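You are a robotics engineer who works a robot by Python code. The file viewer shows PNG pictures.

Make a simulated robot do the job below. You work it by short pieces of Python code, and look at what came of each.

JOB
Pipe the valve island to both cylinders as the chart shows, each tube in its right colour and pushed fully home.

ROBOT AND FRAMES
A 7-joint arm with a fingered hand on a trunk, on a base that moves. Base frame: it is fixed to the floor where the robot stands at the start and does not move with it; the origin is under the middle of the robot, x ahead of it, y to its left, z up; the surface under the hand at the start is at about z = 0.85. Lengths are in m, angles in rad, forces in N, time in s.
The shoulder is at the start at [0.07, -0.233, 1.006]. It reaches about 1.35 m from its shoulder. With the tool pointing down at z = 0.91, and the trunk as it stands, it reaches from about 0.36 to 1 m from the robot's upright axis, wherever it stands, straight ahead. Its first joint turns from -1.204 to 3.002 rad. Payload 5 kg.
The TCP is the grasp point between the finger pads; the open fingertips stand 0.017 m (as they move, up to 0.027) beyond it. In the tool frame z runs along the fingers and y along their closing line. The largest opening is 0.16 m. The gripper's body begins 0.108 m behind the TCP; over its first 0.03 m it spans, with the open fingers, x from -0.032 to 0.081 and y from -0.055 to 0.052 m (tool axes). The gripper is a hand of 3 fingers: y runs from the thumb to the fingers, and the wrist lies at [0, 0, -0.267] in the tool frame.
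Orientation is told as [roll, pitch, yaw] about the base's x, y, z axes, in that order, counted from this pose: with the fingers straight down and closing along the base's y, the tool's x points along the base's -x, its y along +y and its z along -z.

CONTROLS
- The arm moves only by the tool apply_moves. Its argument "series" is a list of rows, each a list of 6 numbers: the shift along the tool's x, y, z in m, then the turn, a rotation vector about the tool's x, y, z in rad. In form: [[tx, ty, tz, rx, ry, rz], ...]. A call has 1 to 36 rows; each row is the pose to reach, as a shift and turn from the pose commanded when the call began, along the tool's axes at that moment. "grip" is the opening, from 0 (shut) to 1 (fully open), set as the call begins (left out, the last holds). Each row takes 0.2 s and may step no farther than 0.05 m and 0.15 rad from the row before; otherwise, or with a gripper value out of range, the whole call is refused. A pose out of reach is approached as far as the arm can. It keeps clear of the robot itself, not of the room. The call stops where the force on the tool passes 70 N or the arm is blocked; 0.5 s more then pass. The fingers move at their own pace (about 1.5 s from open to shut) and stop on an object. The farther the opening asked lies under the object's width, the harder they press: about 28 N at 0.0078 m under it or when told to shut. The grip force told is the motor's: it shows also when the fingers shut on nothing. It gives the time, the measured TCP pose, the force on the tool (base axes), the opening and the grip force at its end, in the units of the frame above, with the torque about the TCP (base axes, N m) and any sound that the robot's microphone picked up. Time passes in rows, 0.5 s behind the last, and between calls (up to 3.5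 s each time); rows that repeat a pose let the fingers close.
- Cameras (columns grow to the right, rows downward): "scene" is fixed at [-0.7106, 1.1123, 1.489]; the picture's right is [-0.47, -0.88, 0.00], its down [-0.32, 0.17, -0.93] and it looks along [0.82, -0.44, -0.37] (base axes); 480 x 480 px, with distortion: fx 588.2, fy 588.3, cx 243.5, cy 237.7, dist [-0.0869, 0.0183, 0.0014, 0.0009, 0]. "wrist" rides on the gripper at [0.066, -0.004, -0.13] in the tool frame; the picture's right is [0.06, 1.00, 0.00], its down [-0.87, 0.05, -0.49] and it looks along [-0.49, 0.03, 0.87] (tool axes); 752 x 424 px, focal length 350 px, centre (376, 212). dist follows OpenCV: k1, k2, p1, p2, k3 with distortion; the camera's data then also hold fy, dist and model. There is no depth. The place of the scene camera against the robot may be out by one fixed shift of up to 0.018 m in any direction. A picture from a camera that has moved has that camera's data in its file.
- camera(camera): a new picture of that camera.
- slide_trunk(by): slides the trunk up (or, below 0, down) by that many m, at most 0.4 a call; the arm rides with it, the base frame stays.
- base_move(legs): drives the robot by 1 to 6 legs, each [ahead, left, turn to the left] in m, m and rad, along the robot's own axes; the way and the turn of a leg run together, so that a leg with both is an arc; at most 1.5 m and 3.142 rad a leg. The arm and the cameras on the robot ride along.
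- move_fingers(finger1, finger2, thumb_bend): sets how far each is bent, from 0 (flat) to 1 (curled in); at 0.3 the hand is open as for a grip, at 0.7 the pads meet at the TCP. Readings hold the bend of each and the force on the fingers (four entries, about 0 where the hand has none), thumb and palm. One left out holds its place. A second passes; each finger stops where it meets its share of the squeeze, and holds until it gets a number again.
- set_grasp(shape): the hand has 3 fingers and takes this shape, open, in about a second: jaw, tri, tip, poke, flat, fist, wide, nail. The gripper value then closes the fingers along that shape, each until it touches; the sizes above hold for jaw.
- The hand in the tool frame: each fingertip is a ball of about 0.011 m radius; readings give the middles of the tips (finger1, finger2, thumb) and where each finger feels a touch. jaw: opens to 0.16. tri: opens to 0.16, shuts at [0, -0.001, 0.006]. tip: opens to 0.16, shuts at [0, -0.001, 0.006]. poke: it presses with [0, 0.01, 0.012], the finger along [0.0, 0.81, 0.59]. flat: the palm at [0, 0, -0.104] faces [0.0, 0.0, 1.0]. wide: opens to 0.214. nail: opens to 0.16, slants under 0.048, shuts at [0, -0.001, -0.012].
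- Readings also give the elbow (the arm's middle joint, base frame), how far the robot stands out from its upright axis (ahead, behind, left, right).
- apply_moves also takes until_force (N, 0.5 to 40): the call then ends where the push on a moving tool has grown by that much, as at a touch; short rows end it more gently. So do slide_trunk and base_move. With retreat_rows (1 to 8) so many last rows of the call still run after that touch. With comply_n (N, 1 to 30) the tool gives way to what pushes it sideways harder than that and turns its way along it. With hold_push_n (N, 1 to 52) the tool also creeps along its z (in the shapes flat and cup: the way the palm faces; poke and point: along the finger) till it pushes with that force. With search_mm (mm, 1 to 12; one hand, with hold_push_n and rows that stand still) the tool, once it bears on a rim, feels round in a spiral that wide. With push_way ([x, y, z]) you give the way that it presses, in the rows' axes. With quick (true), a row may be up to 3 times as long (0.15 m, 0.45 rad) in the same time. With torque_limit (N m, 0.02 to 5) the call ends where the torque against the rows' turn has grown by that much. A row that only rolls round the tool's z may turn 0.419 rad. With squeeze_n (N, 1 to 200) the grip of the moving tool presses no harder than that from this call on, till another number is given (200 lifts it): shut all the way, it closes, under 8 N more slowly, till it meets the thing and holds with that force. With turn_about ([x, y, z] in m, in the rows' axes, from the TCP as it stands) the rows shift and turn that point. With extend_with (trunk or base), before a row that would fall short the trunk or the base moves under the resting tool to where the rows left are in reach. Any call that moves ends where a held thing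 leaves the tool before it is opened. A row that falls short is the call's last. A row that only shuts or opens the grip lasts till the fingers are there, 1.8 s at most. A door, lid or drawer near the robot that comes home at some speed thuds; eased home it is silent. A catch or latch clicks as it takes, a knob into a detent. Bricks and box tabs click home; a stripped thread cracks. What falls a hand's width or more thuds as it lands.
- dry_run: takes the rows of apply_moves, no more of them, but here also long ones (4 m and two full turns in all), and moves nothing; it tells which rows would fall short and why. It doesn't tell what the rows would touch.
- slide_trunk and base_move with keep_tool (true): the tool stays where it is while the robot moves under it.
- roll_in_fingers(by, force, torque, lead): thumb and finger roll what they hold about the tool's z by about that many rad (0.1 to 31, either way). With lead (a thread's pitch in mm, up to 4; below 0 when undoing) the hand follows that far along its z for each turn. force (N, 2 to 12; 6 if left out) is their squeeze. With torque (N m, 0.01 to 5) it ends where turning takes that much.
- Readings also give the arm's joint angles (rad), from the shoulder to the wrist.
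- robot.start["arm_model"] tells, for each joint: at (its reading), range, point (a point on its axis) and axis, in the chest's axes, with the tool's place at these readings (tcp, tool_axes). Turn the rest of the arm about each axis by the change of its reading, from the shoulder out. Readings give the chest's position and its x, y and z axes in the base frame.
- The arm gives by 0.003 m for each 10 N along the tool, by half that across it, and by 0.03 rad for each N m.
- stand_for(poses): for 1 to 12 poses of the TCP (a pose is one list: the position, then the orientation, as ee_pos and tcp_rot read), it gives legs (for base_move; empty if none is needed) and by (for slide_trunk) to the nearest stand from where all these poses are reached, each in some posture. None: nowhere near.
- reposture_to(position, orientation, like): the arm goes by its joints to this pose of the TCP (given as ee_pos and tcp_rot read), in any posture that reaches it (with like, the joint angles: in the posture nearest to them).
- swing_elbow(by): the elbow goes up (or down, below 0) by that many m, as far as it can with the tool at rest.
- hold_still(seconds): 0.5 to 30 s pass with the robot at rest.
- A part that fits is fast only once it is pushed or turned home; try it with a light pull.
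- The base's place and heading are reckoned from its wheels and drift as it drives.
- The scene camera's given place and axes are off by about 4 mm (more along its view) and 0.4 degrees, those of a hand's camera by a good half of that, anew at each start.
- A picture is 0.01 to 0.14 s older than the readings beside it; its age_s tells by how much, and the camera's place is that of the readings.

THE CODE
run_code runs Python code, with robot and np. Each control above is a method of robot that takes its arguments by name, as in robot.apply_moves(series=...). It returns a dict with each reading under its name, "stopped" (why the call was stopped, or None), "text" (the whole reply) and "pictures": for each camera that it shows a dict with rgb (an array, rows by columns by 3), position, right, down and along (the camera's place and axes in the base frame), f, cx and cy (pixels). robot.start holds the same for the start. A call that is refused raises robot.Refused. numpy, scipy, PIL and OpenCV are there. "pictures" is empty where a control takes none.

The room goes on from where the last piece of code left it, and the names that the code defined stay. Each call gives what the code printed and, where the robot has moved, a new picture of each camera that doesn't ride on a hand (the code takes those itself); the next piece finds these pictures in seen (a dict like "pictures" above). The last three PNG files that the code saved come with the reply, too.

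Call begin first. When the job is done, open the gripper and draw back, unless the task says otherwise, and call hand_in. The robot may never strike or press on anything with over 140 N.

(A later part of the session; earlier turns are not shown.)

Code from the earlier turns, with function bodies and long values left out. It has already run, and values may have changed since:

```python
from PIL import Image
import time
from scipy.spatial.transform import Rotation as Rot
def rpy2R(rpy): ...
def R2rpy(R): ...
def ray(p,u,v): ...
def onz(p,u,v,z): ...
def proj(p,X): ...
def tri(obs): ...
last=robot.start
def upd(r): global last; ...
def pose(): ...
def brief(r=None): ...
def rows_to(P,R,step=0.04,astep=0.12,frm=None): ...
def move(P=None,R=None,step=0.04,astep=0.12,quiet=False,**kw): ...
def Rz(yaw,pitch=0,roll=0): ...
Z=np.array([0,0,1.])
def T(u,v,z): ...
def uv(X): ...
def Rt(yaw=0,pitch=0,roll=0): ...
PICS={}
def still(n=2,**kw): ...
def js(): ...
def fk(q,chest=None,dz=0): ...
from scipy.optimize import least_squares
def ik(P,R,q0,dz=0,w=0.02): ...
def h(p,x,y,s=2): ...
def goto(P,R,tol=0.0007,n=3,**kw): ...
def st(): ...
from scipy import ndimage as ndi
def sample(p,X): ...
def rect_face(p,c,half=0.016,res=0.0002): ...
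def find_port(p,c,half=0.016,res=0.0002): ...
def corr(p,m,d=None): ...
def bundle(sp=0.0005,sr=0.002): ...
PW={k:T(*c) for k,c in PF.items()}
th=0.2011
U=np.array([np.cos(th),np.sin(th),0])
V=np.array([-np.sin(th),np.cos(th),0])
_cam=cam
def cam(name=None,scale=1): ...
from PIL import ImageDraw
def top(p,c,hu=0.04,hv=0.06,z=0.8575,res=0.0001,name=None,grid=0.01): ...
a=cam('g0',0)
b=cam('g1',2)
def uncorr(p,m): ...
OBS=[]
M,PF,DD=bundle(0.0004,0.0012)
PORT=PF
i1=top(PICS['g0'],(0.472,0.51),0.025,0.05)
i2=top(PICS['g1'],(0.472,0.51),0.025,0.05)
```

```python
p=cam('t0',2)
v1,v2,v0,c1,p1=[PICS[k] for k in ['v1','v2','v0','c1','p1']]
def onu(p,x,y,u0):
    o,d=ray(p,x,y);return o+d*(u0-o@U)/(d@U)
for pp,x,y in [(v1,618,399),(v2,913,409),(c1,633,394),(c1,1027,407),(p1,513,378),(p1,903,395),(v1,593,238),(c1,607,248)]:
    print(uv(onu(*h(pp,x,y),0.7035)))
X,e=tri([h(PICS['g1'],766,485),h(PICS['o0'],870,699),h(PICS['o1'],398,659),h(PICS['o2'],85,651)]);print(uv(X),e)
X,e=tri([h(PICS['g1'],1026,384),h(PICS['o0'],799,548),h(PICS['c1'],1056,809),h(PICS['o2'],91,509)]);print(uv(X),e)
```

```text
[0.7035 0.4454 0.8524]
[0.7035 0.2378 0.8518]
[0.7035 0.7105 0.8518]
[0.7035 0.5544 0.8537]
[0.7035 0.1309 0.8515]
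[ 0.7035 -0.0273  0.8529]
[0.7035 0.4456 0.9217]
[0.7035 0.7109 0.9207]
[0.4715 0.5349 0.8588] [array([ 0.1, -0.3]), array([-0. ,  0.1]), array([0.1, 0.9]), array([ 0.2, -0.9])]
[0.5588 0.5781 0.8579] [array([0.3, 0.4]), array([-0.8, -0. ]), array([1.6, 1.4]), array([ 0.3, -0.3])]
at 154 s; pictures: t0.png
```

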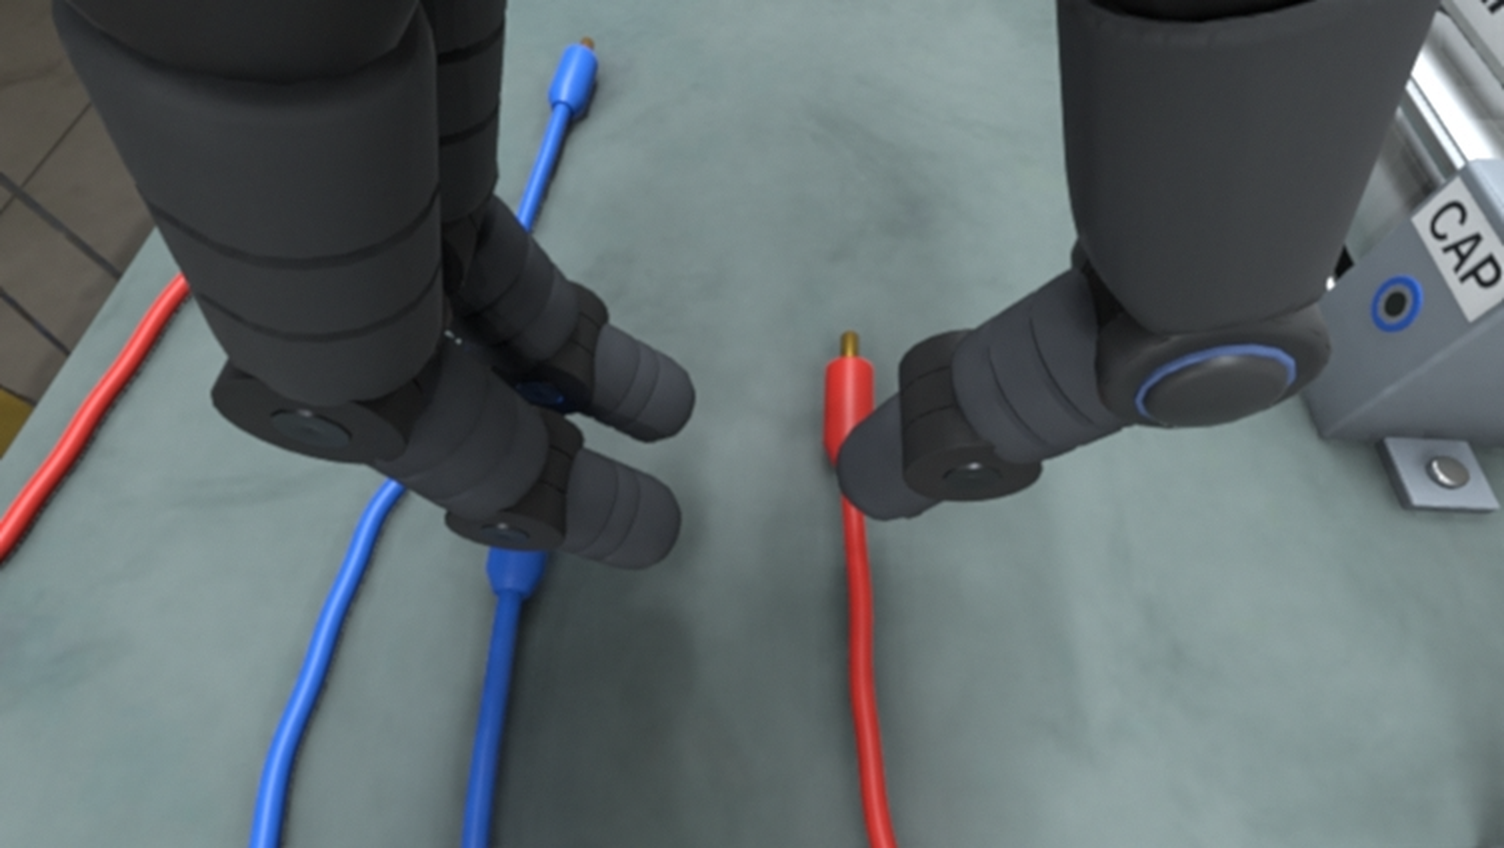

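```python
from scipy.spatial import ConvexHull
ZP=0.8583
ang=np.linspace(0,2*np.pi,20,endpoint=False)
SLV=[(0,0.007),(0.0265,0.007),(0.0325,0.0043)]
TIP=[(0.001,0.0027),(-0.0115,0.0027),(-0.013,0.0021),(-0.014,0.0008)]
TUB=[(0.03,0.003),(0.06,0.003)]
def dirv(yaw,pit): return np.cos(pit)*(np.cos(yaw)*U+np.sin(yaw)*V)+np.sin(pit)*Z
def hull(p,F,a,prof):
    e1=np.cross(a,Z);e1/=np.linalg.norm(e1);e2=np.cross(a,e1)
    X=np.concatenate([F-s*a+r*(np.cos(ang)[:,None]*e1+np.sin(ang)[:,None]*e2) for s,r in prof])
    return ConvexHull(proj(p,X))
def sdf(H,px): return (px@H.equations[:,:2].T+H.equations[:,2]).max(1)
def masks(p,col):
    I=p['rgb'].astype(float);R,G,B=I[...,0],I[...,1],I[...,2]
    if col=='b': c=(B-R)/(B+R+10);ms=np.clip((c-0.12)/0.30,0,1)
    else: c=(R-G)/(R+G+10);ms=np.clip((c-0.08)/0.32,0,1)*np.clip((0.14-(G-B)/(G+B+10))/0.06,0,1)
    mt=np.clip(((G-B)/(G+B+10)-0.06)/0.2,0,1)*(R>G-3)
    return ms,mt
def fit_plug(p,x0,col,sig,occ=None,name=None,show=5,iters=2):
    # x=(u,v,z of sleeve front, yaw, pitch)
    ms,mt=masks(p,col);x=np.array(x0,float);x0=x.copy();sig=np.array(sig,float)
    for soft,pad in [(3.0,25),(1.0,8),(0.6,5)]:
        F=T(*x[:3]);a=dirv(*x[3:]);H=hull(p,F,a,[(-0.014,0.004),(0,0.007),(0.033,0.007)])
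        lo=np.maximum(H.min_bound-pad,0).astype(int);hi=np.minimum(H.max_bound+pad,[751,423]).astype(int)
        xx,yy=np.meshgrid(np.arange(lo[0],hi[0]),np.arange(lo[1],hi[1]));px=np.c_[xx.ravel(),yy.ravel()]
        k=sdf(H,px)<pad
        if occ is not None: k&=~occ[px[:,1],px[:,0]]
        px=px[k];g=max(soft*1.5-0.9,0.01)
        a1=ndi.gaussian_filter(ms,g)[px[:,1],px[:,0]];a2=ndi.gaussian_filter(mt,g)[px[:,1],px[:,0]]
        def f(x):
            F=T(*x[:3]);a=dirv(*x[3:])
            ds=np.minimum(sdf(hull(p,F,a,SLV),px),sdf(hull(p,F,a,TUB),px));dt=np.maximum(sdf(hull(p,F,a,TIP),px),-ds)
            m1=1/(1+np.exp(np.clip(ds/soft,-30,30)));m2=1/(1+np.exp(np.clip(dt/soft,-30,30)))
            return np.r_[m1-a1,m2-a2,(x-x0)/sig]
        s=least_squares(f,x,x_scale=[1e-3]*3+[0.03]*2,diff_step=1e-5,max_nfev=25);x=s.x
    if name: overlay(p,x,name,show)
    return x
def overlay(p,x,name,k=5,extra=None,pad=45):
    F=T(*x[:3]);a=dirv(*x[3:]);c=proj(p,F-0.008*a)[0]
    lo=np.array([max(0,c[0]-pad*2),max(0,c[1]-pad*1.6)]).astype(int);hi=np.minimum(lo+[pad*4,int(pad*3.4)],[752,424])
    im=Image.fromarray(p['rgb'][lo[1]:hi[1],lo[0]:hi[0]]);im=im.resize((im.width*k,im.height*k),Image.BICUBIC);d=ImageDraw.Draw(im)
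    for prof in (SLV,TIP):
        H=hull(p,F,a,prof);q=(H.points[H.vertices]-lo+0.5)*k
        d.line([tuple(t) for t in np.r_[q,q[:1]]],fill=(255,255,0),width=1)
    for X in (extra or []):
        q=(proj(p,X)[0]-lo+0.5)*k;d.line([q[0]-6,q[1],q[0]+6,q[1]],fill=(0,255,0));d.line([q[0],q[1]-6,q[0],q[1]+6],fill=(0,255,0))
    if name: im.save(name+'.png')
    return im
SG=[0.05,0.05,1e-5,1,1e-4]
t0=time.time()
for n in ['g0','g1']:
    print(fit_plug(PICS[n],[0.472,0.522,ZP,1.6,0],'b',SG,name='f_'+n))
print(fit_plug(PICS['g1'],[0.559,0.565,ZP,1.6,0],'r',SG,name='f_r'),time.time()-t0)
```

```text
[ 0.4729  0.5214  0.8583  1.6148 -0.    ]
[ 0.472   0.5215  0.8583  1.6102 -0.    ]
[ 0.559   0.5639  0.8583  1.6337 -0.    ] 2.1430163383483887
at 154 s; pictures: f_g0.png, f_g1.png, f_r.png
```

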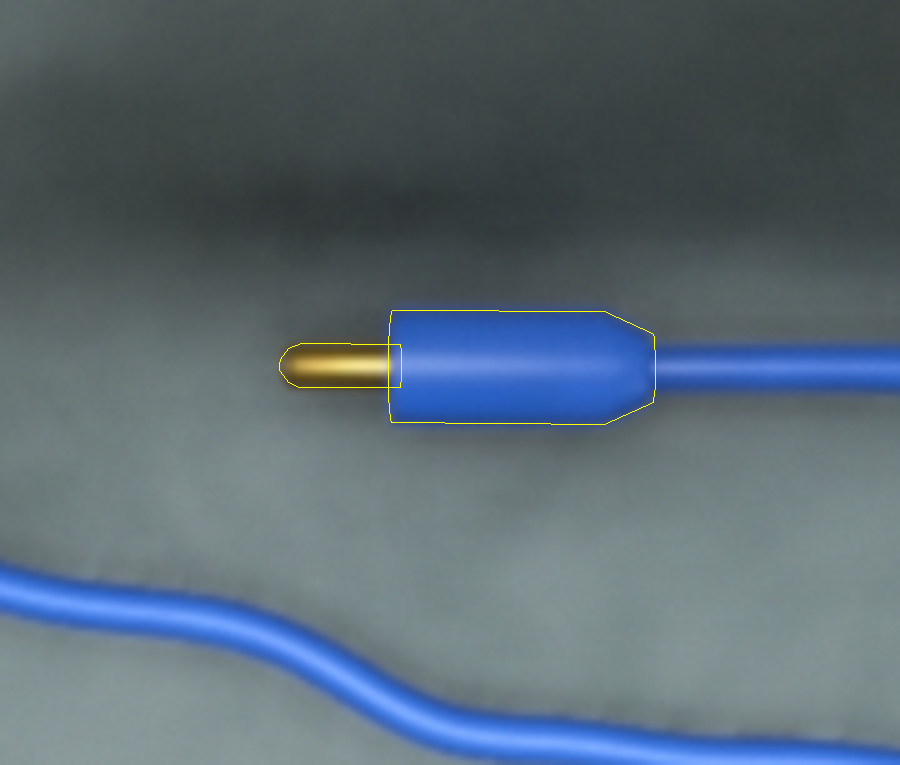

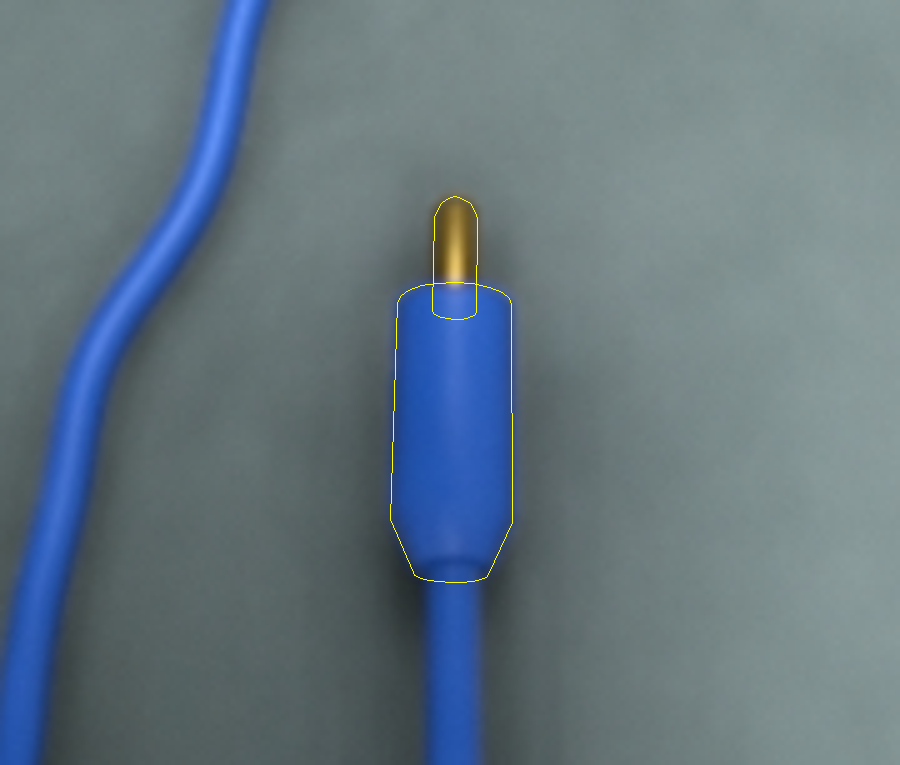

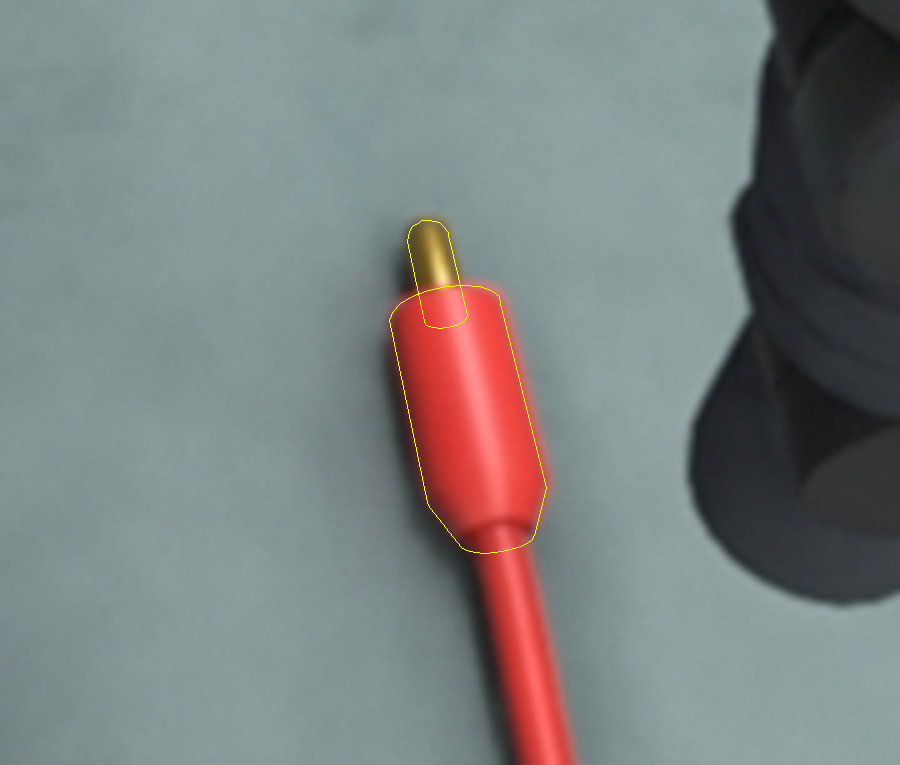

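```python
def rel(dw,n=1,hold=1,rot=None,**kw):
    # shift given in bench axes (u,v,z)
    p,R=pose();d=R.T@T(*dw);rv=np.zeros(3) if rot is None else R.T@T(*rot)
    rows=[list(map(float,np.r_[d,rv]*(i+1)/n)) for i in range(n)]
    return upd(robot.apply_moves(series=rows+[rows[-1]]*hold,**kw))
def fing(): print('tips',last['fingertips'],'ff',last['finger forces'],'bend',last['bend'],'w',last['gripper_width'],'gf',last['grasp_force'])
x=np.array([0.4724,0.5215,ZP,1.612,0])
s_=0.025
G=T(*x[:3])-s_*dirv(x[3],0)
still(1,grip=0.18)
goto(G+[0,0,0.04],Rt(x[3]));st()
goto(G+[0,0,0.0135],Rt(x[3]));st()
p=cam('a0',2)
r=rel([0,0,-0.007],n=10,hold=0,until_force=1.5);brief();still(3);st();fing()
```

```text
uvz [0.4734 0.4965 0.8988] rpy [ 0.006  -0.004   1.6139] F [0.1693 0.1798 0.37  ] w 0.0291 gf 0.1 q [2.183, 0.457, -2.203, 2.32, -0.972, 0.192, 0.129]
uvz [0.4736 0.496  0.8715] rpy [0.006  0.005  1.6089] F [-0.3513 -0.0713 -0.23  ] w 0.0291 gf 0.0 q [2.138, 0.449, -2.217, 2.314, -0.972, 0.141, 0.129]
t 163.4 pos [0.3667, 0.582, 0.8687] rot [0.004, 0.005, 1.81] F [-0.9, 0.8, 0.9] T [0.0, -0.02, 0.0] w 0.0298 gf 0.0 stop stopped in row 7: the force on the tool changed by as much as was asked; the commanded pose now lies on the row's line, as far along as the tool got
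uvz [0.4741 0.496  0.8684] rpy [0.004  0.004  1.6089] F [-0.0946 -0.1134  1.46  ] w 0.0298 gf 0.0 q [2.135, 0.447, -2.215, 2.313, -0.972, 0.138, 0.129]
tips [[0.0148, 0.0258, 0.0057], [-0.0153, 0.0247, 0.0051], [-0.0001, -0.0258, 0.004]] ff [0.0, 0.7, 0.0, 0.1, 0.0, 0.0] bend [0.63, 0.63, 0.62] w 0.0298 gf 0.0
at 164 s; pictures: scene, a0.png
```

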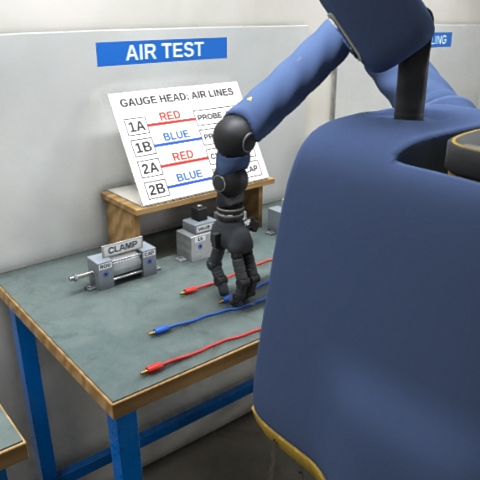

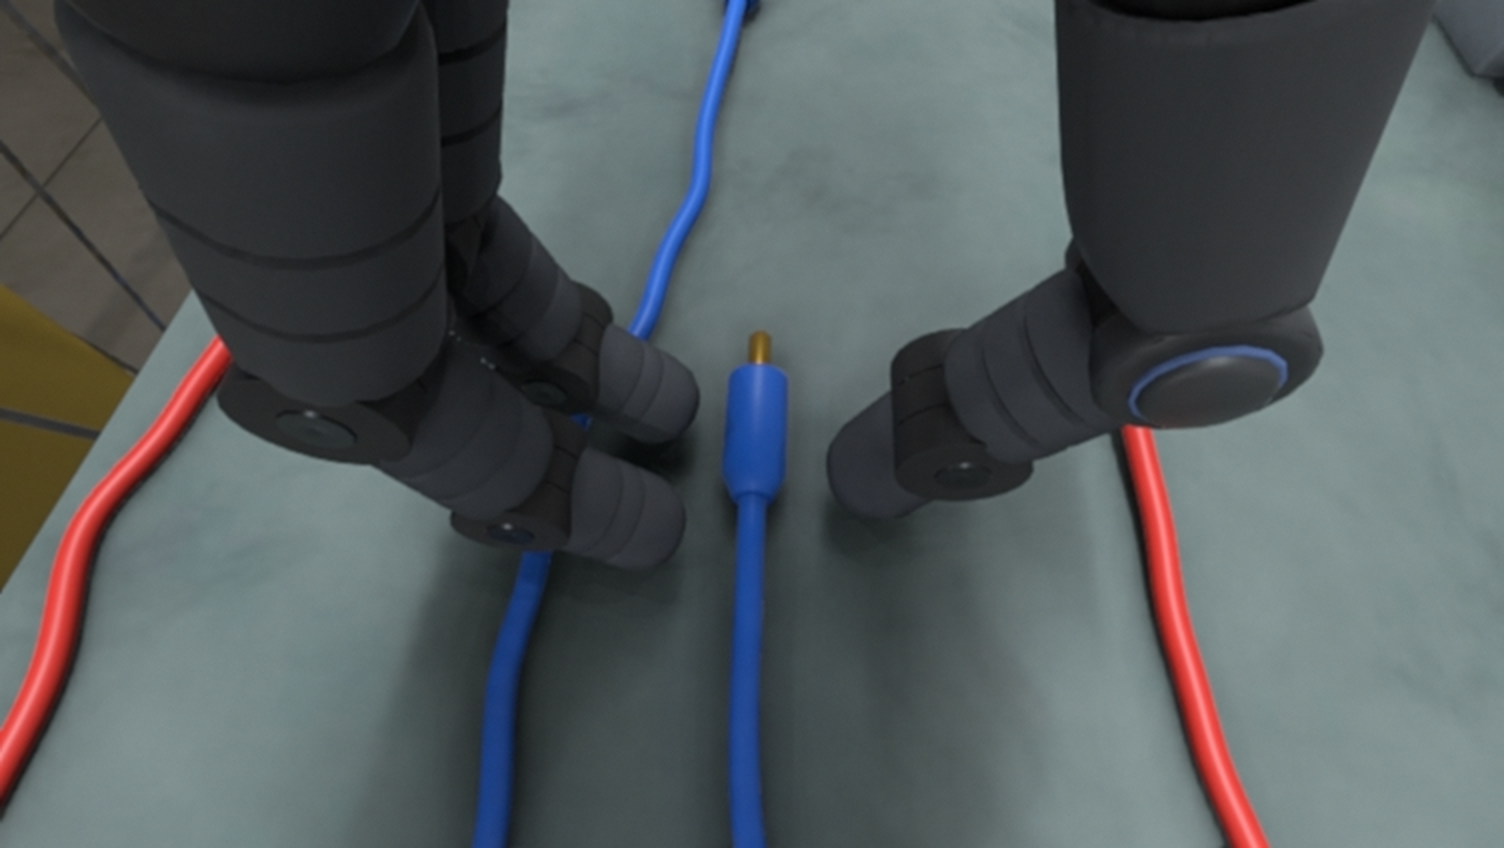

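```python
def crop(p,c=(380,215),w=110,hh=75,k=5):
    x0,y0=int(c[0]-w),int(c[1]-hh)
    return Image.fromarray(p['rgb'][max(y0,0):y0+2*hh,max(x0,0):x0+2*w]).resize((2*w*k,2*hh*k),Image.BICUBIC)
rel([0,0,0.0005]);
r=still(8,grip=0.0,squeeze_n=8);st();fing();print(r['text'])
p=cam('a1',0);crop(p).save('a1.png')
```

```text
uvz [0.4749 0.4955 0.8692] rpy [0.004  0.005  1.6089] F [-0.0608  0.0022  1.35  ] w 0.005 gf 4.9 q [2.135, 0.449, -2.215, 2.311, -0.972, 0.14, 0.129]
tips [[0.0154, 0.0084, 0.0071], [-0.0143, 0.0132, 0.0068], [0.0002, -0.0166, 0.0046]] ff [0.0, 2.1, 0.0, 0.0, 5.2, 0.1] bend [0.71, 0.68, 0.68] w 0.005 gf 4.9
t: 167.1
ee_pos: [0.3663, 0.5804, 0.8692]
tcp_rot: [0.004, 0.005, 1.81]
wrist_force: [0.5, 0.3, 0.4]
mean force: [-0.06, -0.01, 1.35]
torque: [-0.01, -0.02, 0.0]
gripper_width: 0.005
grasp_force: 4.9
shape: jaw
bend: [0.71, 0.68, 0.68]
finger forces: [0.0, 2.1, 0.0, 0.0, 5.2, 0.1]
fingertips: [[0.0154, 0.0084, 0.0071], [-0.0143, 0.0132, 0.0068], [0.0002, -0.0166, 0.0046]]
touch: [-, [-0.015, 0.0063, 0.0098], [0.0, -0.0078, 0.0093]]
joint angles: [2.135, 0.449, -2.215, 2.311, -0.972, 0.14, 0.129]
elbow: [0.4066, 0.2301, 1.4659]
joints allow a turn about the tool's z of: [2.793, -3.142]
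trunk travel left (down, up): [-0.599, 0.341]
robot x, y, heading: [-0.193, 0.5669, 0.197]
stands out: [0.622, 0.28, 0.28, 0.548]
chest position: [-0.1852, 0.5644, 1.2063]
chest axes: [[0.9802, 0.1981, -0.0041], [-0.1981, 0.9802, 0.003], [0.0046, -0.0022, 1.0]]
at 167 s; pictures: scene, a1.png
```

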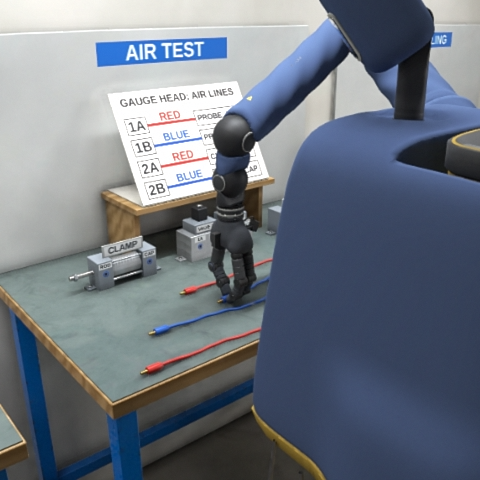

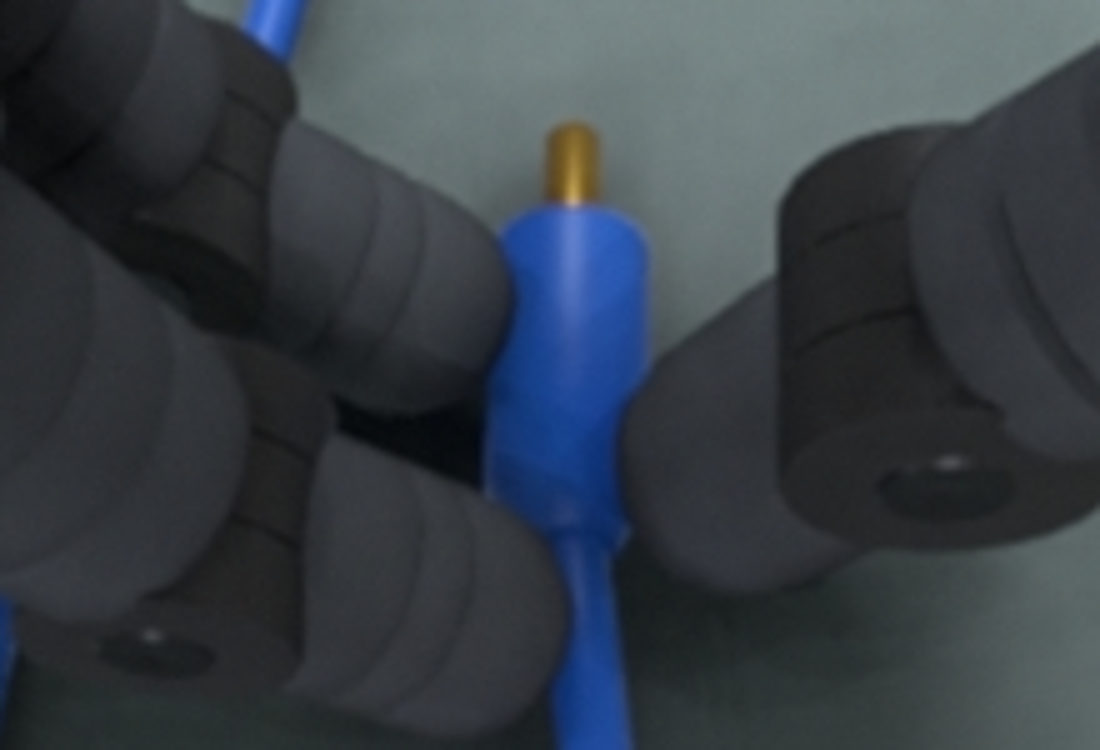

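```python
def occm(p,thr=100):
    I=p['rgb'].astype(float);mx=I.max(2);mn=I.min(2)
    o=(mx<thr)&((mx-mn)<0.25*mx+4)&(I[...,2]>=I[...,1]-3)
    o=ndi.binary_opening(o,iterations=1)
    return ndi.binary_dilation(o,iterations=2)
def x2tool(x,ps):
    P,R=ps;return R.T@(T(*x[:3])-P),R.T@dirv(*x[3:])
def tool2x(Ft,at,ps):
    P,R=ps;a=uv(R@at);return np.r_[uv(P+R@Ft),np.arctan2(a[1],a[0]),np.arcsin(a[2])]
HF,HA=np.array([-0.025,-0.0007,0.0105]),np.array([-1.,0,0])
def inhand(col,name='ih',sz=0.00005,sp=0.005,extra=None,upd_=True):
    global HF,HA
    p=cam(name,0);x0=tool2x(HF,HA,p['pose'])
    x=fit_plug(p,x0,col,[0.05,0.05,sz,1,sp],occ=occm(p))
    Ft,at=x2tool(x,p['pose'])
    print('plug x',x,'| tool F',Ft*1000,'yaw %.3f pitch %.3f'%(np.arctan2(at[1],-at[0]),-np.arcsin(at[2])))
    if upd_: HF,HA=Ft,at
    overlay(p,x,name,5,extra)
    return x
inhand('b','ih0',1e-5,1e-4)
rel([0,0,0.01],n=4);st();fing();inhand('b','ih1')
rel([0,0,0.03],n=4);st();fing();inhand('b','ih2')
```

```text
plug x [ 0.4737  0.5201  0.8586  1.6454 -0.005 ] | tool F [-24.6106   0.1337  10.5051] yaw 0.036 pitch -0.000
uvz [0.4749 0.4959 0.8791] rpy [0.004  0.005  1.6089] F [-0.9418 -0.1142 -0.6   ] w 0.0049 gf 4.8 q [2.15, 0.454, -2.204, 2.314, -0.979, 0.159, 0.129]
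tips [[0.0154, 0.0084, 0.0071], [-0.0143, 0.0132, 0.0068], [0.0002, -0.0166, 0.0046]] ff [0.0, 1.9, 0.0, 0.0, 4.4, 0.1] bend [0.71, 0.68, 0.68] w 0.0049 gf 4.8
plug x [ 0.4749  0.5192  0.8685  1.6476 -0.0073] | tool F [-23.2986  -0.9136  10.5059] yaw 0.039 pitch -0.002
uvz [0.4749 0.4966 0.91  ] rpy [0.004  0.004  1.6089] F [-0.3739 -0.332  -0.3   ] w 0.0049 gf 5.0 q [2.192, 0.469, -2.176, 2.318, -1.0, 0.216, 0.131]
tips [[0.0154, 0.0084, 0.0071], [-0.0143, 0.0132, 0.0068], [0.0002, -0.0166, 0.0046]] ff [0.0, 1.9, 0.0, 0.0, 4.6, 0.0] bend [0.71, 0.68, 0.68] w 0.0049 gf 5.0
plug x [ 0.4748  0.5195  0.8994  1.6459 -0.0088] | tool F [-22.952   -0.8802  10.5092] yaw 0.037 pitch -0.005
at 170 s; pictures: scene, ih0.png, ih1.png, ih2.png
```

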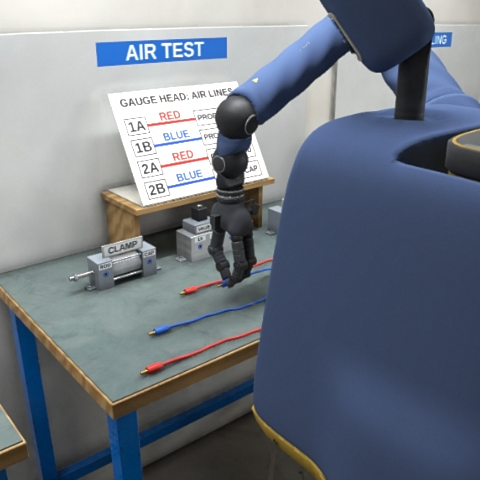

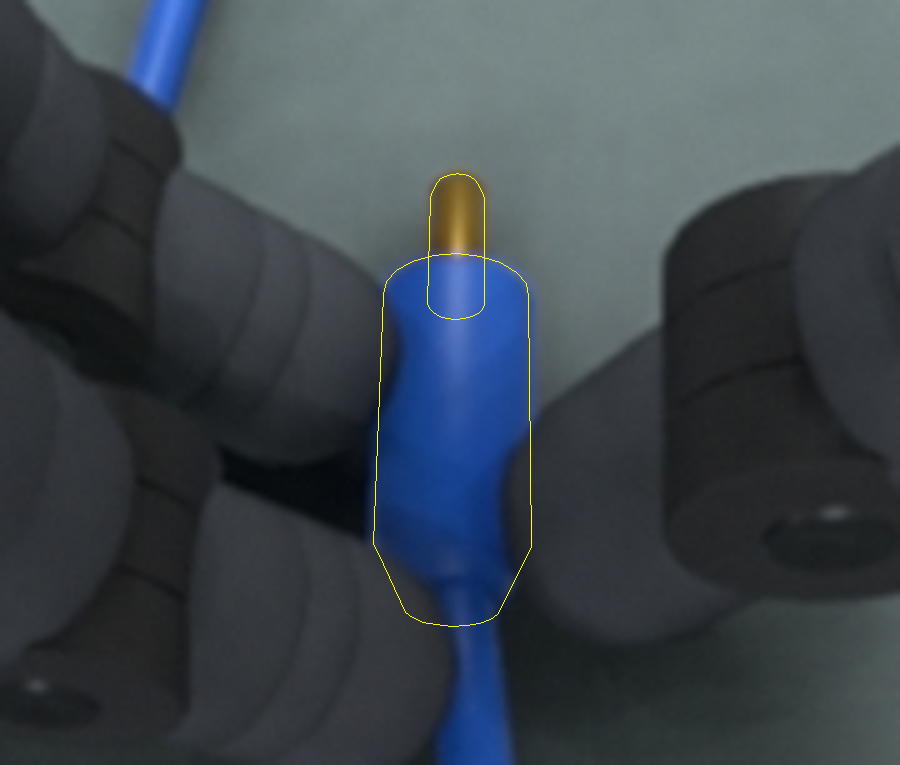

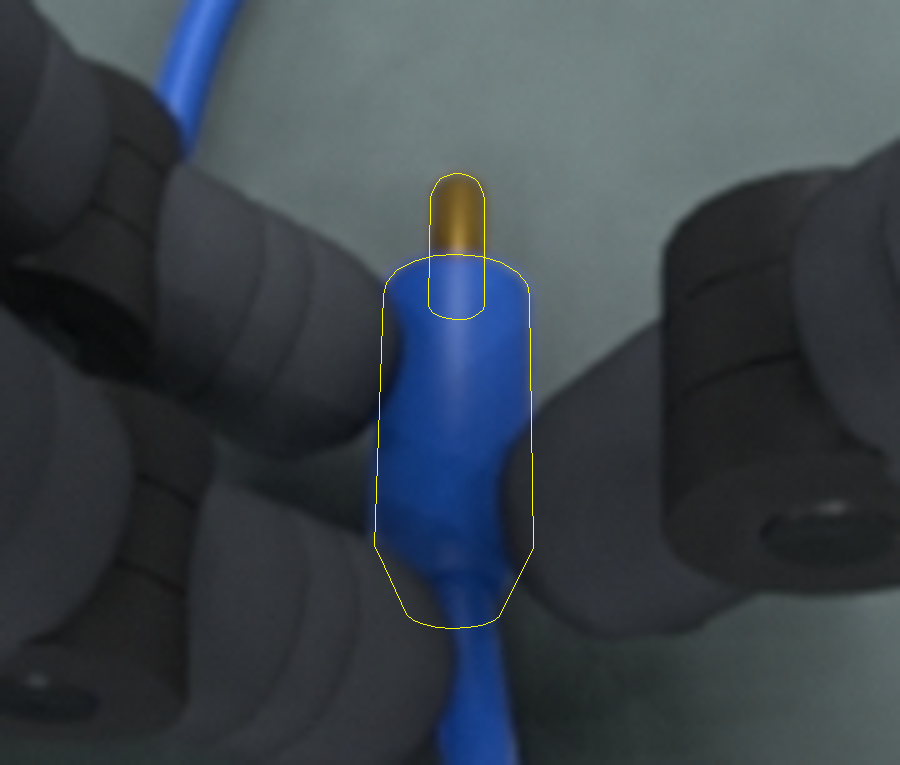

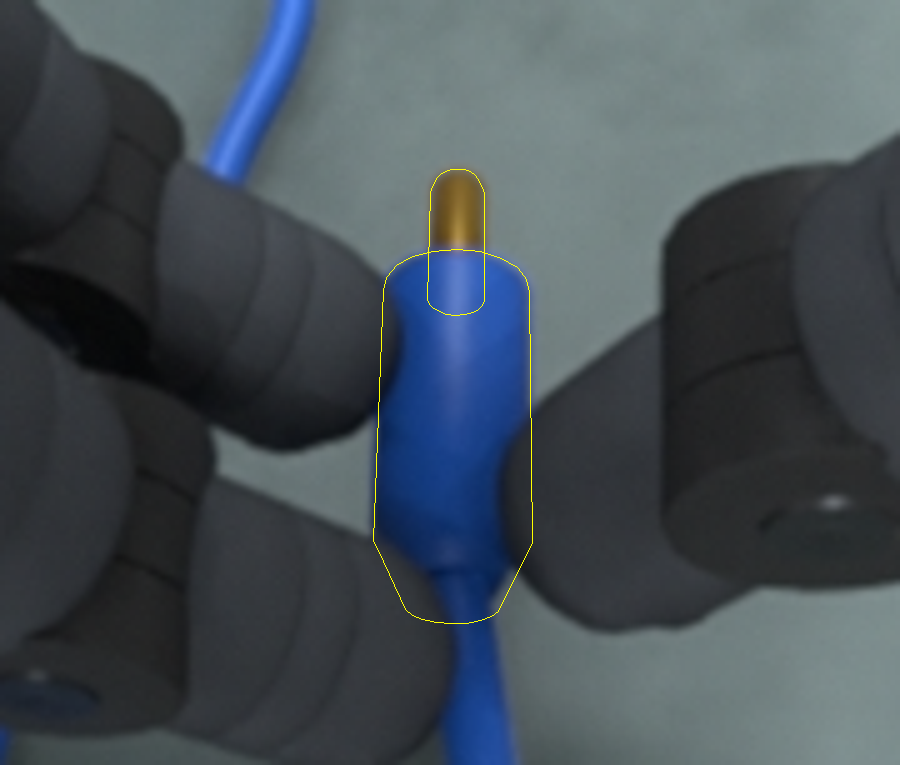

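```python
ts=[];Rs=[]
for n,p in PICS.items():
    P,R=p['pose'];Rc=np.stack([p['right'],p['down'],p['along']],1)
    ts.append(R.T@(p['position']-P));Rs.append(R.T@Rc)
    if n[:2] in('ih','a0','a1','g1','k7'): print(n,ts[-1]*1000)
CT=np.median(ts,0);CR_=Rot.from_matrix(np.array(Rs)).mean().as_matrix();print(CT,np.std(ts,0),CR_)
def campose(p):
    Rc=Rot.from_matrix(np.stack([p['right'],p['down'],p['along']],1)).as_matrix();R=Rc@CR_.T
    return p['position']-R@CT,R
for p in PICS.values(): p['pose']=campose(p)
def cam(name=None,scale=1):
    p=corr(_cam(name,scale),M);p['pose']=campose(p)
    if name: PICS[name]=p
    return p
for n in ['ih0','ih1','ih2']:
    p=PICS[n]
    for sz,sp in [(1e-5,1e-4),(0.01,1e-4),(1e-5,1)]:
        x=fit_plug(p,tool2x(np.array([-0.024,0,0.0105]),np.array([-1,0.03,0]),p['pose']),'b',[.05,.05,sz,1,sp],occ=occm(p))
        Ft,at=x2tool(x,p['pose']);print(n,x,Ft*1000,at)
Image.fromarray(np.hstack([np.array(crop(PICS[n],(380,205),40,60,6)) for n in ['ih0','ih1','ih2']])).save('cmp.png')
s=robot.camera(camera='scene')['pictures']['scene']
crop(s,(232,280),30,22,16).save('sc.png')
```

```text
g1 [  67.864    -3.5081 -130.5441]
k7 [  67.4097   -2.5208 -131.1897]
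a0 [  68.2842   -1.9682 -130.0245]
a1 [  68.3618   -1.6927 -130.5135]
ih0 [  68.3618   -1.6927 -130.5135]
ih1 [  68.7184   -2.7399 -130.1173]
ih2 [  69.0008   -2.3295 -130.0759]
[ 0.0679 -0.0024 -0.1305] [0.0009 0.0007 0.0006] [[-0.06    0.8685 -0.492 ]
 [-0.9982 -0.0513  0.0313]
 [ 0.0019  0.493   0.87  ]]
ih0 [ 0.4737  0.52    0.8587  1.6453 -0.0033] [-24.7749  -0.5136  10.4952] [-0.9993  0.0369  0.    ]
ih0 [ 0.4742  0.509   0.8743  1.6695 -0.0033] [-13.7949  -0.4663  -5.0318] [-0.9981  0.0611  0.0001]
ih0 [ 0.4738  0.5198  0.8587  1.645  -0.0469] [-24.6316  -0.5192  10.4956] [-0.9984  0.0364  0.0437]
ih1 [ 0.4749  0.5194  0.8682  1.648  -0.0037] [-24.2039  -0.6188  10.4965] [-0.9992  0.0392  0.    ]
ih1 [ 0.475   0.5168  0.872   1.6566 -0.0037] [-21.5847  -0.6175   6.7354] [-0.9989  0.0477  0.0001]
ih1 [ 0.4749  0.5192  0.8682  1.649  -0.0889] [-23.9629  -0.6345  10.4973] [-0.9956  0.0396  0.0852]
ih2 [ 0.4748  0.5197  0.8991  1.6455 -0.0027] [-24.1645  -0.5702  10.4986] [-0.9993  0.0374  0.    ]
ih2 [ 0.4747  0.5213  0.8968  1.6441 -0.0027] [-25.7638  -0.5647  12.791 ] [-0.9994  0.036   0.    ]
ih2 [ 0.4748  0.5194  0.8991  1.6487 -0.0983] [-23.8803  -0.5795  10.4993] [-0.9946  0.0402  0.0954]
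at 170 s; pictures: cmp.png, sc.png
```

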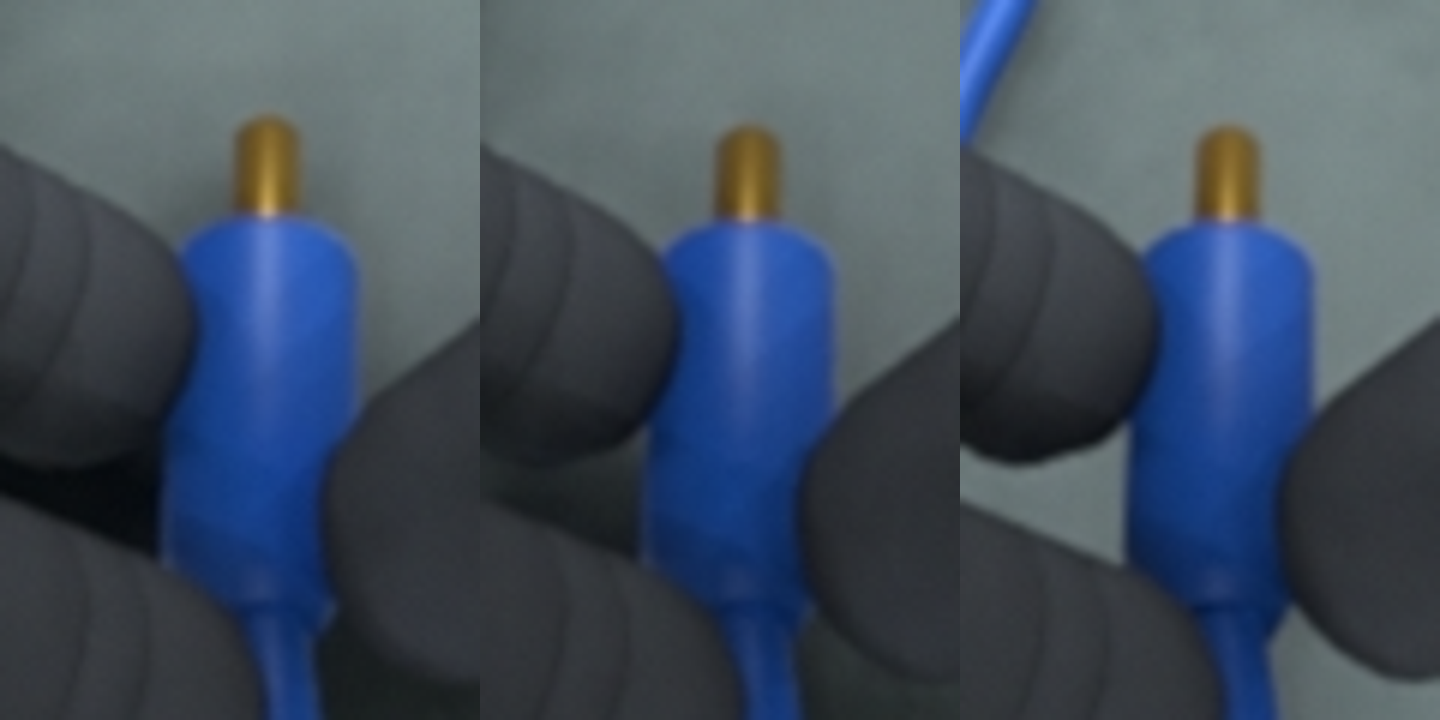

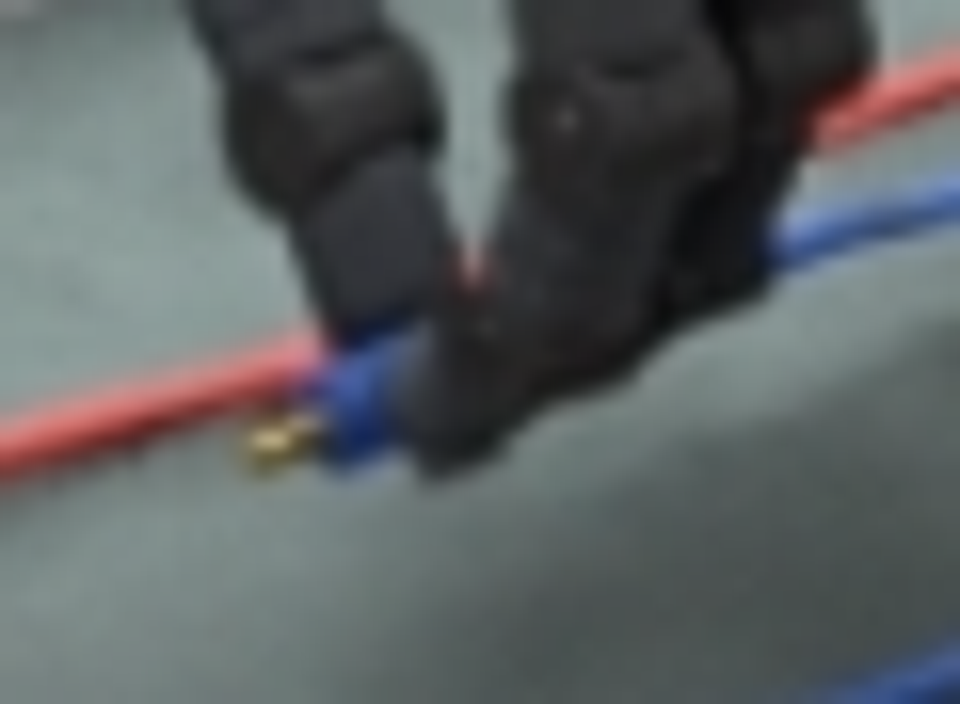

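```python
def cpose(): return cam()['pose']
def fine(P,R,tol=0.0003,n=3,step=0.04,astep=0.12,**kw):
    for i in range(n+1):
        ps=cpose()
        e=np.linalg.norm(ps[0]-P);ea=Rot.from_matrix(ps[1].T@R).magnitude()
        if (e<tol and ea<0.003) or i==n: break
        rows=rows_to(P,R,step,astep,frm=ps)
        r=upd(robot.apply_moves(series=(rows+[rows[-1]]*2)[:36],**kw));kw.pop('grip',None)
        if r['stopped'] or 'out of reach' in r['text']: print('!!',r['stopped'],[l for l in r['text'].split('\n') if 'reach' in l]);break
    return e,ea
def hand_for(F,yaw=0,pit=0):
    # hand pose (upright but for yaw and pitch) that puts the sleeve front at F (bench axes), pointing along yaw
    hy=np.arctan2(HA[1],-HA[0]);hp=-np.arcsin(HA[2])
    R=Rt(yaw-hy,-(pit-hp))
    return T(*F)-R@HF,R
HF,HA=np.array([-0.0246,-0.0006,0.0112]),np.array([-0.9985,0.038,0.04])
P,R=hand_for(PORT['B1']-[0.034,0,0]);print(uv(P),uv(R@HA))
move(T(0.56,0.42,0.91),Rt(0.8),step=0.015,astep=0.08)
move(P-0.02*U,R,step=0.015,astep=0.08)
print(fine(P,R));st();fing()
x=inhand('b','ih3',extra=[T(*PORT['B1'])]);Image.fromarray(PICS['ih3']['rgb']).save('w.png')
```

```text
[0.6444 0.372  0.8998] [ 1. -0. -0.]
t 172.3 pos [0.4638, 0.5234, 0.9089] rot [-0.004, -0.003, 1.002] F [0.6, 0.6, 0.3] T [0.03, -0.02, 0.0] w 0.0052 gf 5.2 stop None
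t 174.9 pos [0.5388, 0.4877, 0.8983] rot [0.004, -0.037, 0.163] F [-1.0, -0.2, 0.2] T [-0.01, -0.04, 0.05] w 0.0052 gf 5.6 stop None
(np.float64(0.0009896902548726396), 0.006291943630829194)
uvz [0.6446 0.3714 0.8992] rpy [ 0.007  -0.039  -0.0361] F [-0.4174 -0.4456 -0.36  ] w 0.0052 gf 5.2 q [2.082, 0.663, -2.182, 1.984, -1.145, 0.213, 1.288]
tips [[0.0147, 0.0071, 0.0055], [-0.0143, 0.0132, 0.0068], [0.0002, -0.0166, 0.0046]] ff [0.1, 2.0, 0.0, 0.0, 4.2, 0.0] bend [0.71, 0.68, 0.68] w 0.0052 gf 5.2
plug x [ 0.6693  0.37    0.8889  0.0098 -0.0051] | tool F [-24.3844  -0.4622  11.1921] yaw 0.044 pitch -0.042
at 177 s; pictures: scene, ih3.png, w.png
```

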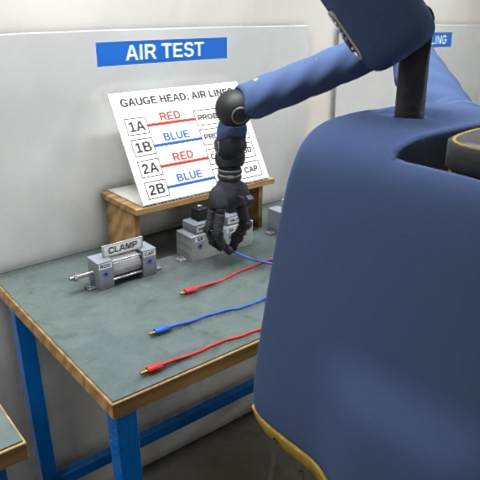

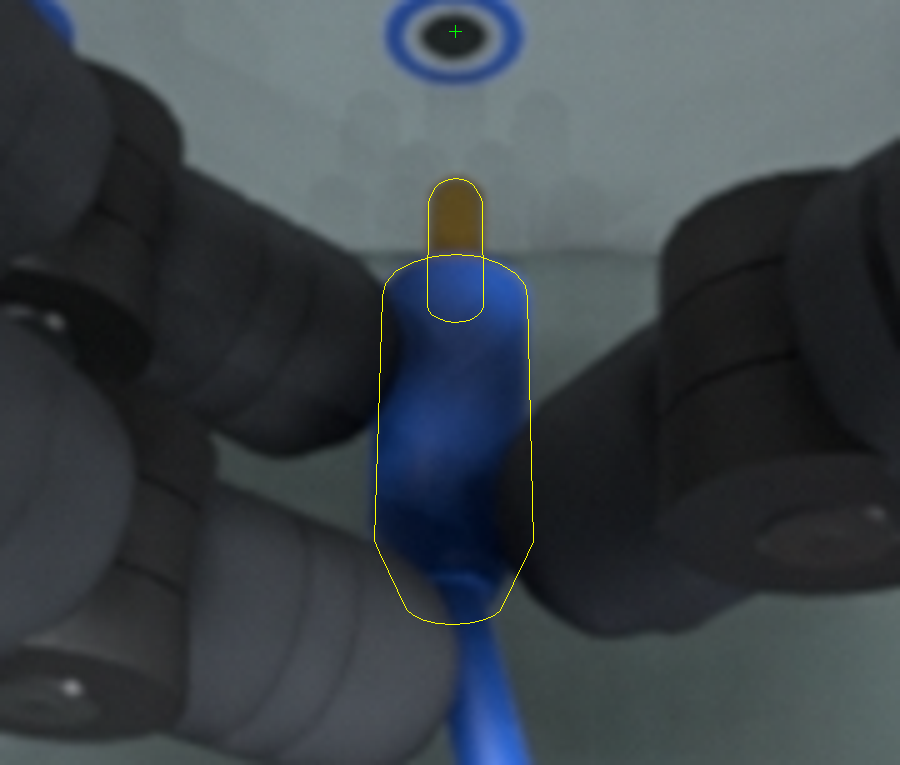

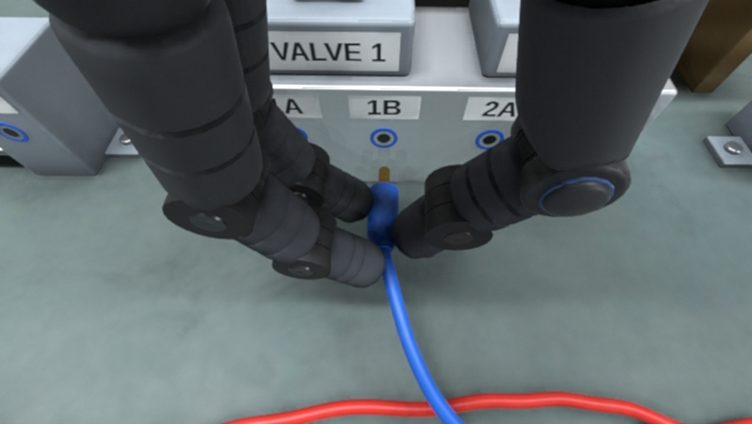

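```python
def look(col,port,name='ih',show=True):
    global HF,HA
    p=cam(name,0);x0=tool2x(HF,HA,p['pose'])
    ms=occm(p,80)
    f=find_port(p,PORT[port],half=0.012)
    c=uv(onu(p,*f[0],PORT[port][0]))
    # keep the port ring out of the plug fit
    yy,xx=np.mgrid[:424,:752];ring=np.hypot(xx-f[0][0],(yy-f[0][1])/0.75)<17
    if col=='b': 
        _,mt=masks(p,col);ms=ms|(ring&(mt<0.2))
    x=fit_plug(p,x0,col,[0.05,0.05,0.00002,1,0.001],occ=ms)
    Ft,at=x2tool(x,p['pose']);HF,HA=Ft,at
    tip=x[:3]+0.014*uv(dirv(*x[3:]))
    print('port seen-pred mm',(c-PORT[port])*1000,'q %.2f'%f[1],'tip-port mm',(tip-c)*1000,'yaw,pit',x[3:],'| tool F',Ft*1000,'yaw %.3f'%np.arctan2(at[1],-at[0]))
    if show: overlay(p,x,name,6,[T(*c)],pad=35)
    return tip-c,x
e,x=look('b','B1','ih4',False)
rel([-0.003-e[0],-e[1],-e[2]],n=6,hold=2);st()
e,x=look('b','B1','ih5')
```

```text
port seen-pred mm [ 0.      0.1861 -0.8132] q 0.89 tip-port mm [-20.096   -0.4603   0.0205] yaw,pit [ 0.011  -0.0052] | tool F [-24.3346  -0.4458  11.1903] yaw 0.045
uvz [0.6607 0.373  0.8989] rpy [ 0.005  -0.036  -0.0351] F [ 0.5197 -0.0039 -0.19  ] w 0.0052 gf 5.4 q [2.072, 0.648, -2.178, 1.943, -1.147, 0.223, 1.265]
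port seen-pred mm [ 0.     -0.1849  0.5823] q 0.79 tip-port mm [-2.0145  2.0025 -1.829 ] yaw,pit [ 0.0259 -0.0038] | tool F [-24.5686  -0.1037  11.2004] yaw 0.060
at 179 s; pictures: scene, ih5.png
```

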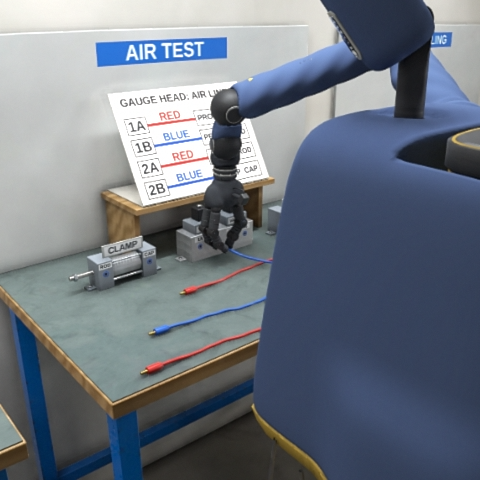

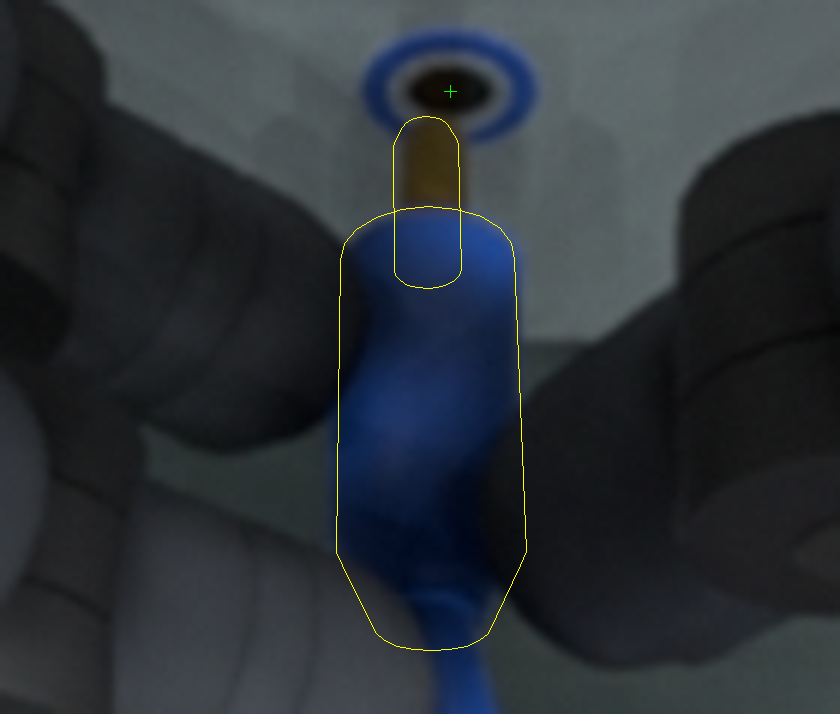

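```python
def snap(name,c=(382,185),w=60,hh=55,k=7,gain=1.6):
    p=cam(name,0);q=dict(p);q['rgb']=(255*np.clip(p['rgb']/255.*gain,0,1)**0.8).astype(np.uint8)
    crop(q,c,w,hh,k).save(name+'.png');print(name,'campose',uv(p['pose'][0]));return p
rel([0,-0.0012,0.001],hold=2);st();snap('i0')
r=rel([0.009,0,0],n=14,hold=0,until_force=3);print(r['stopped']);still(3);st();fing();snap('i1')
```

```text
uvz [0.6613 0.3711 0.899 ] rpy [ 0.004  -0.038  -0.0351] F [ 0.0876 -0.1709  0.16  ] w 0.0052 gf 5.0 q [2.072, 0.651, -2.178, 1.943, -1.148, 0.225, 1.262]
i0 campose [0.663  0.3714 0.8987]
stopped in row 7: the force on the tool changed by as much as was asked; the commanded pose now lies on the row's line, as far along as the tool got
uvz [0.6639 0.3715 0.8995] rpy [ 0.004  -0.038  -0.0361] F [-2.224   0.0043 -0.55  ] w 0.0052 gf 5.1 q [2.072, 0.649, -2.178, 1.936, -1.15, 0.227, 1.257]
tips [[0.0147, 0.0071, 0.0055], [-0.0143, 0.0132, 0.0068], [0.0002, -0.0166, 0.0046]] ff [0.2, 2.1, 0.1, 0.1, 4.4, 0.0] bend [0.71, 0.68, 0.68] w 0.0052 gf 5.1
i1 campose [0.665  0.3704 0.9008]
at 182 s; pictures: scene, i0.png, i1.png
```

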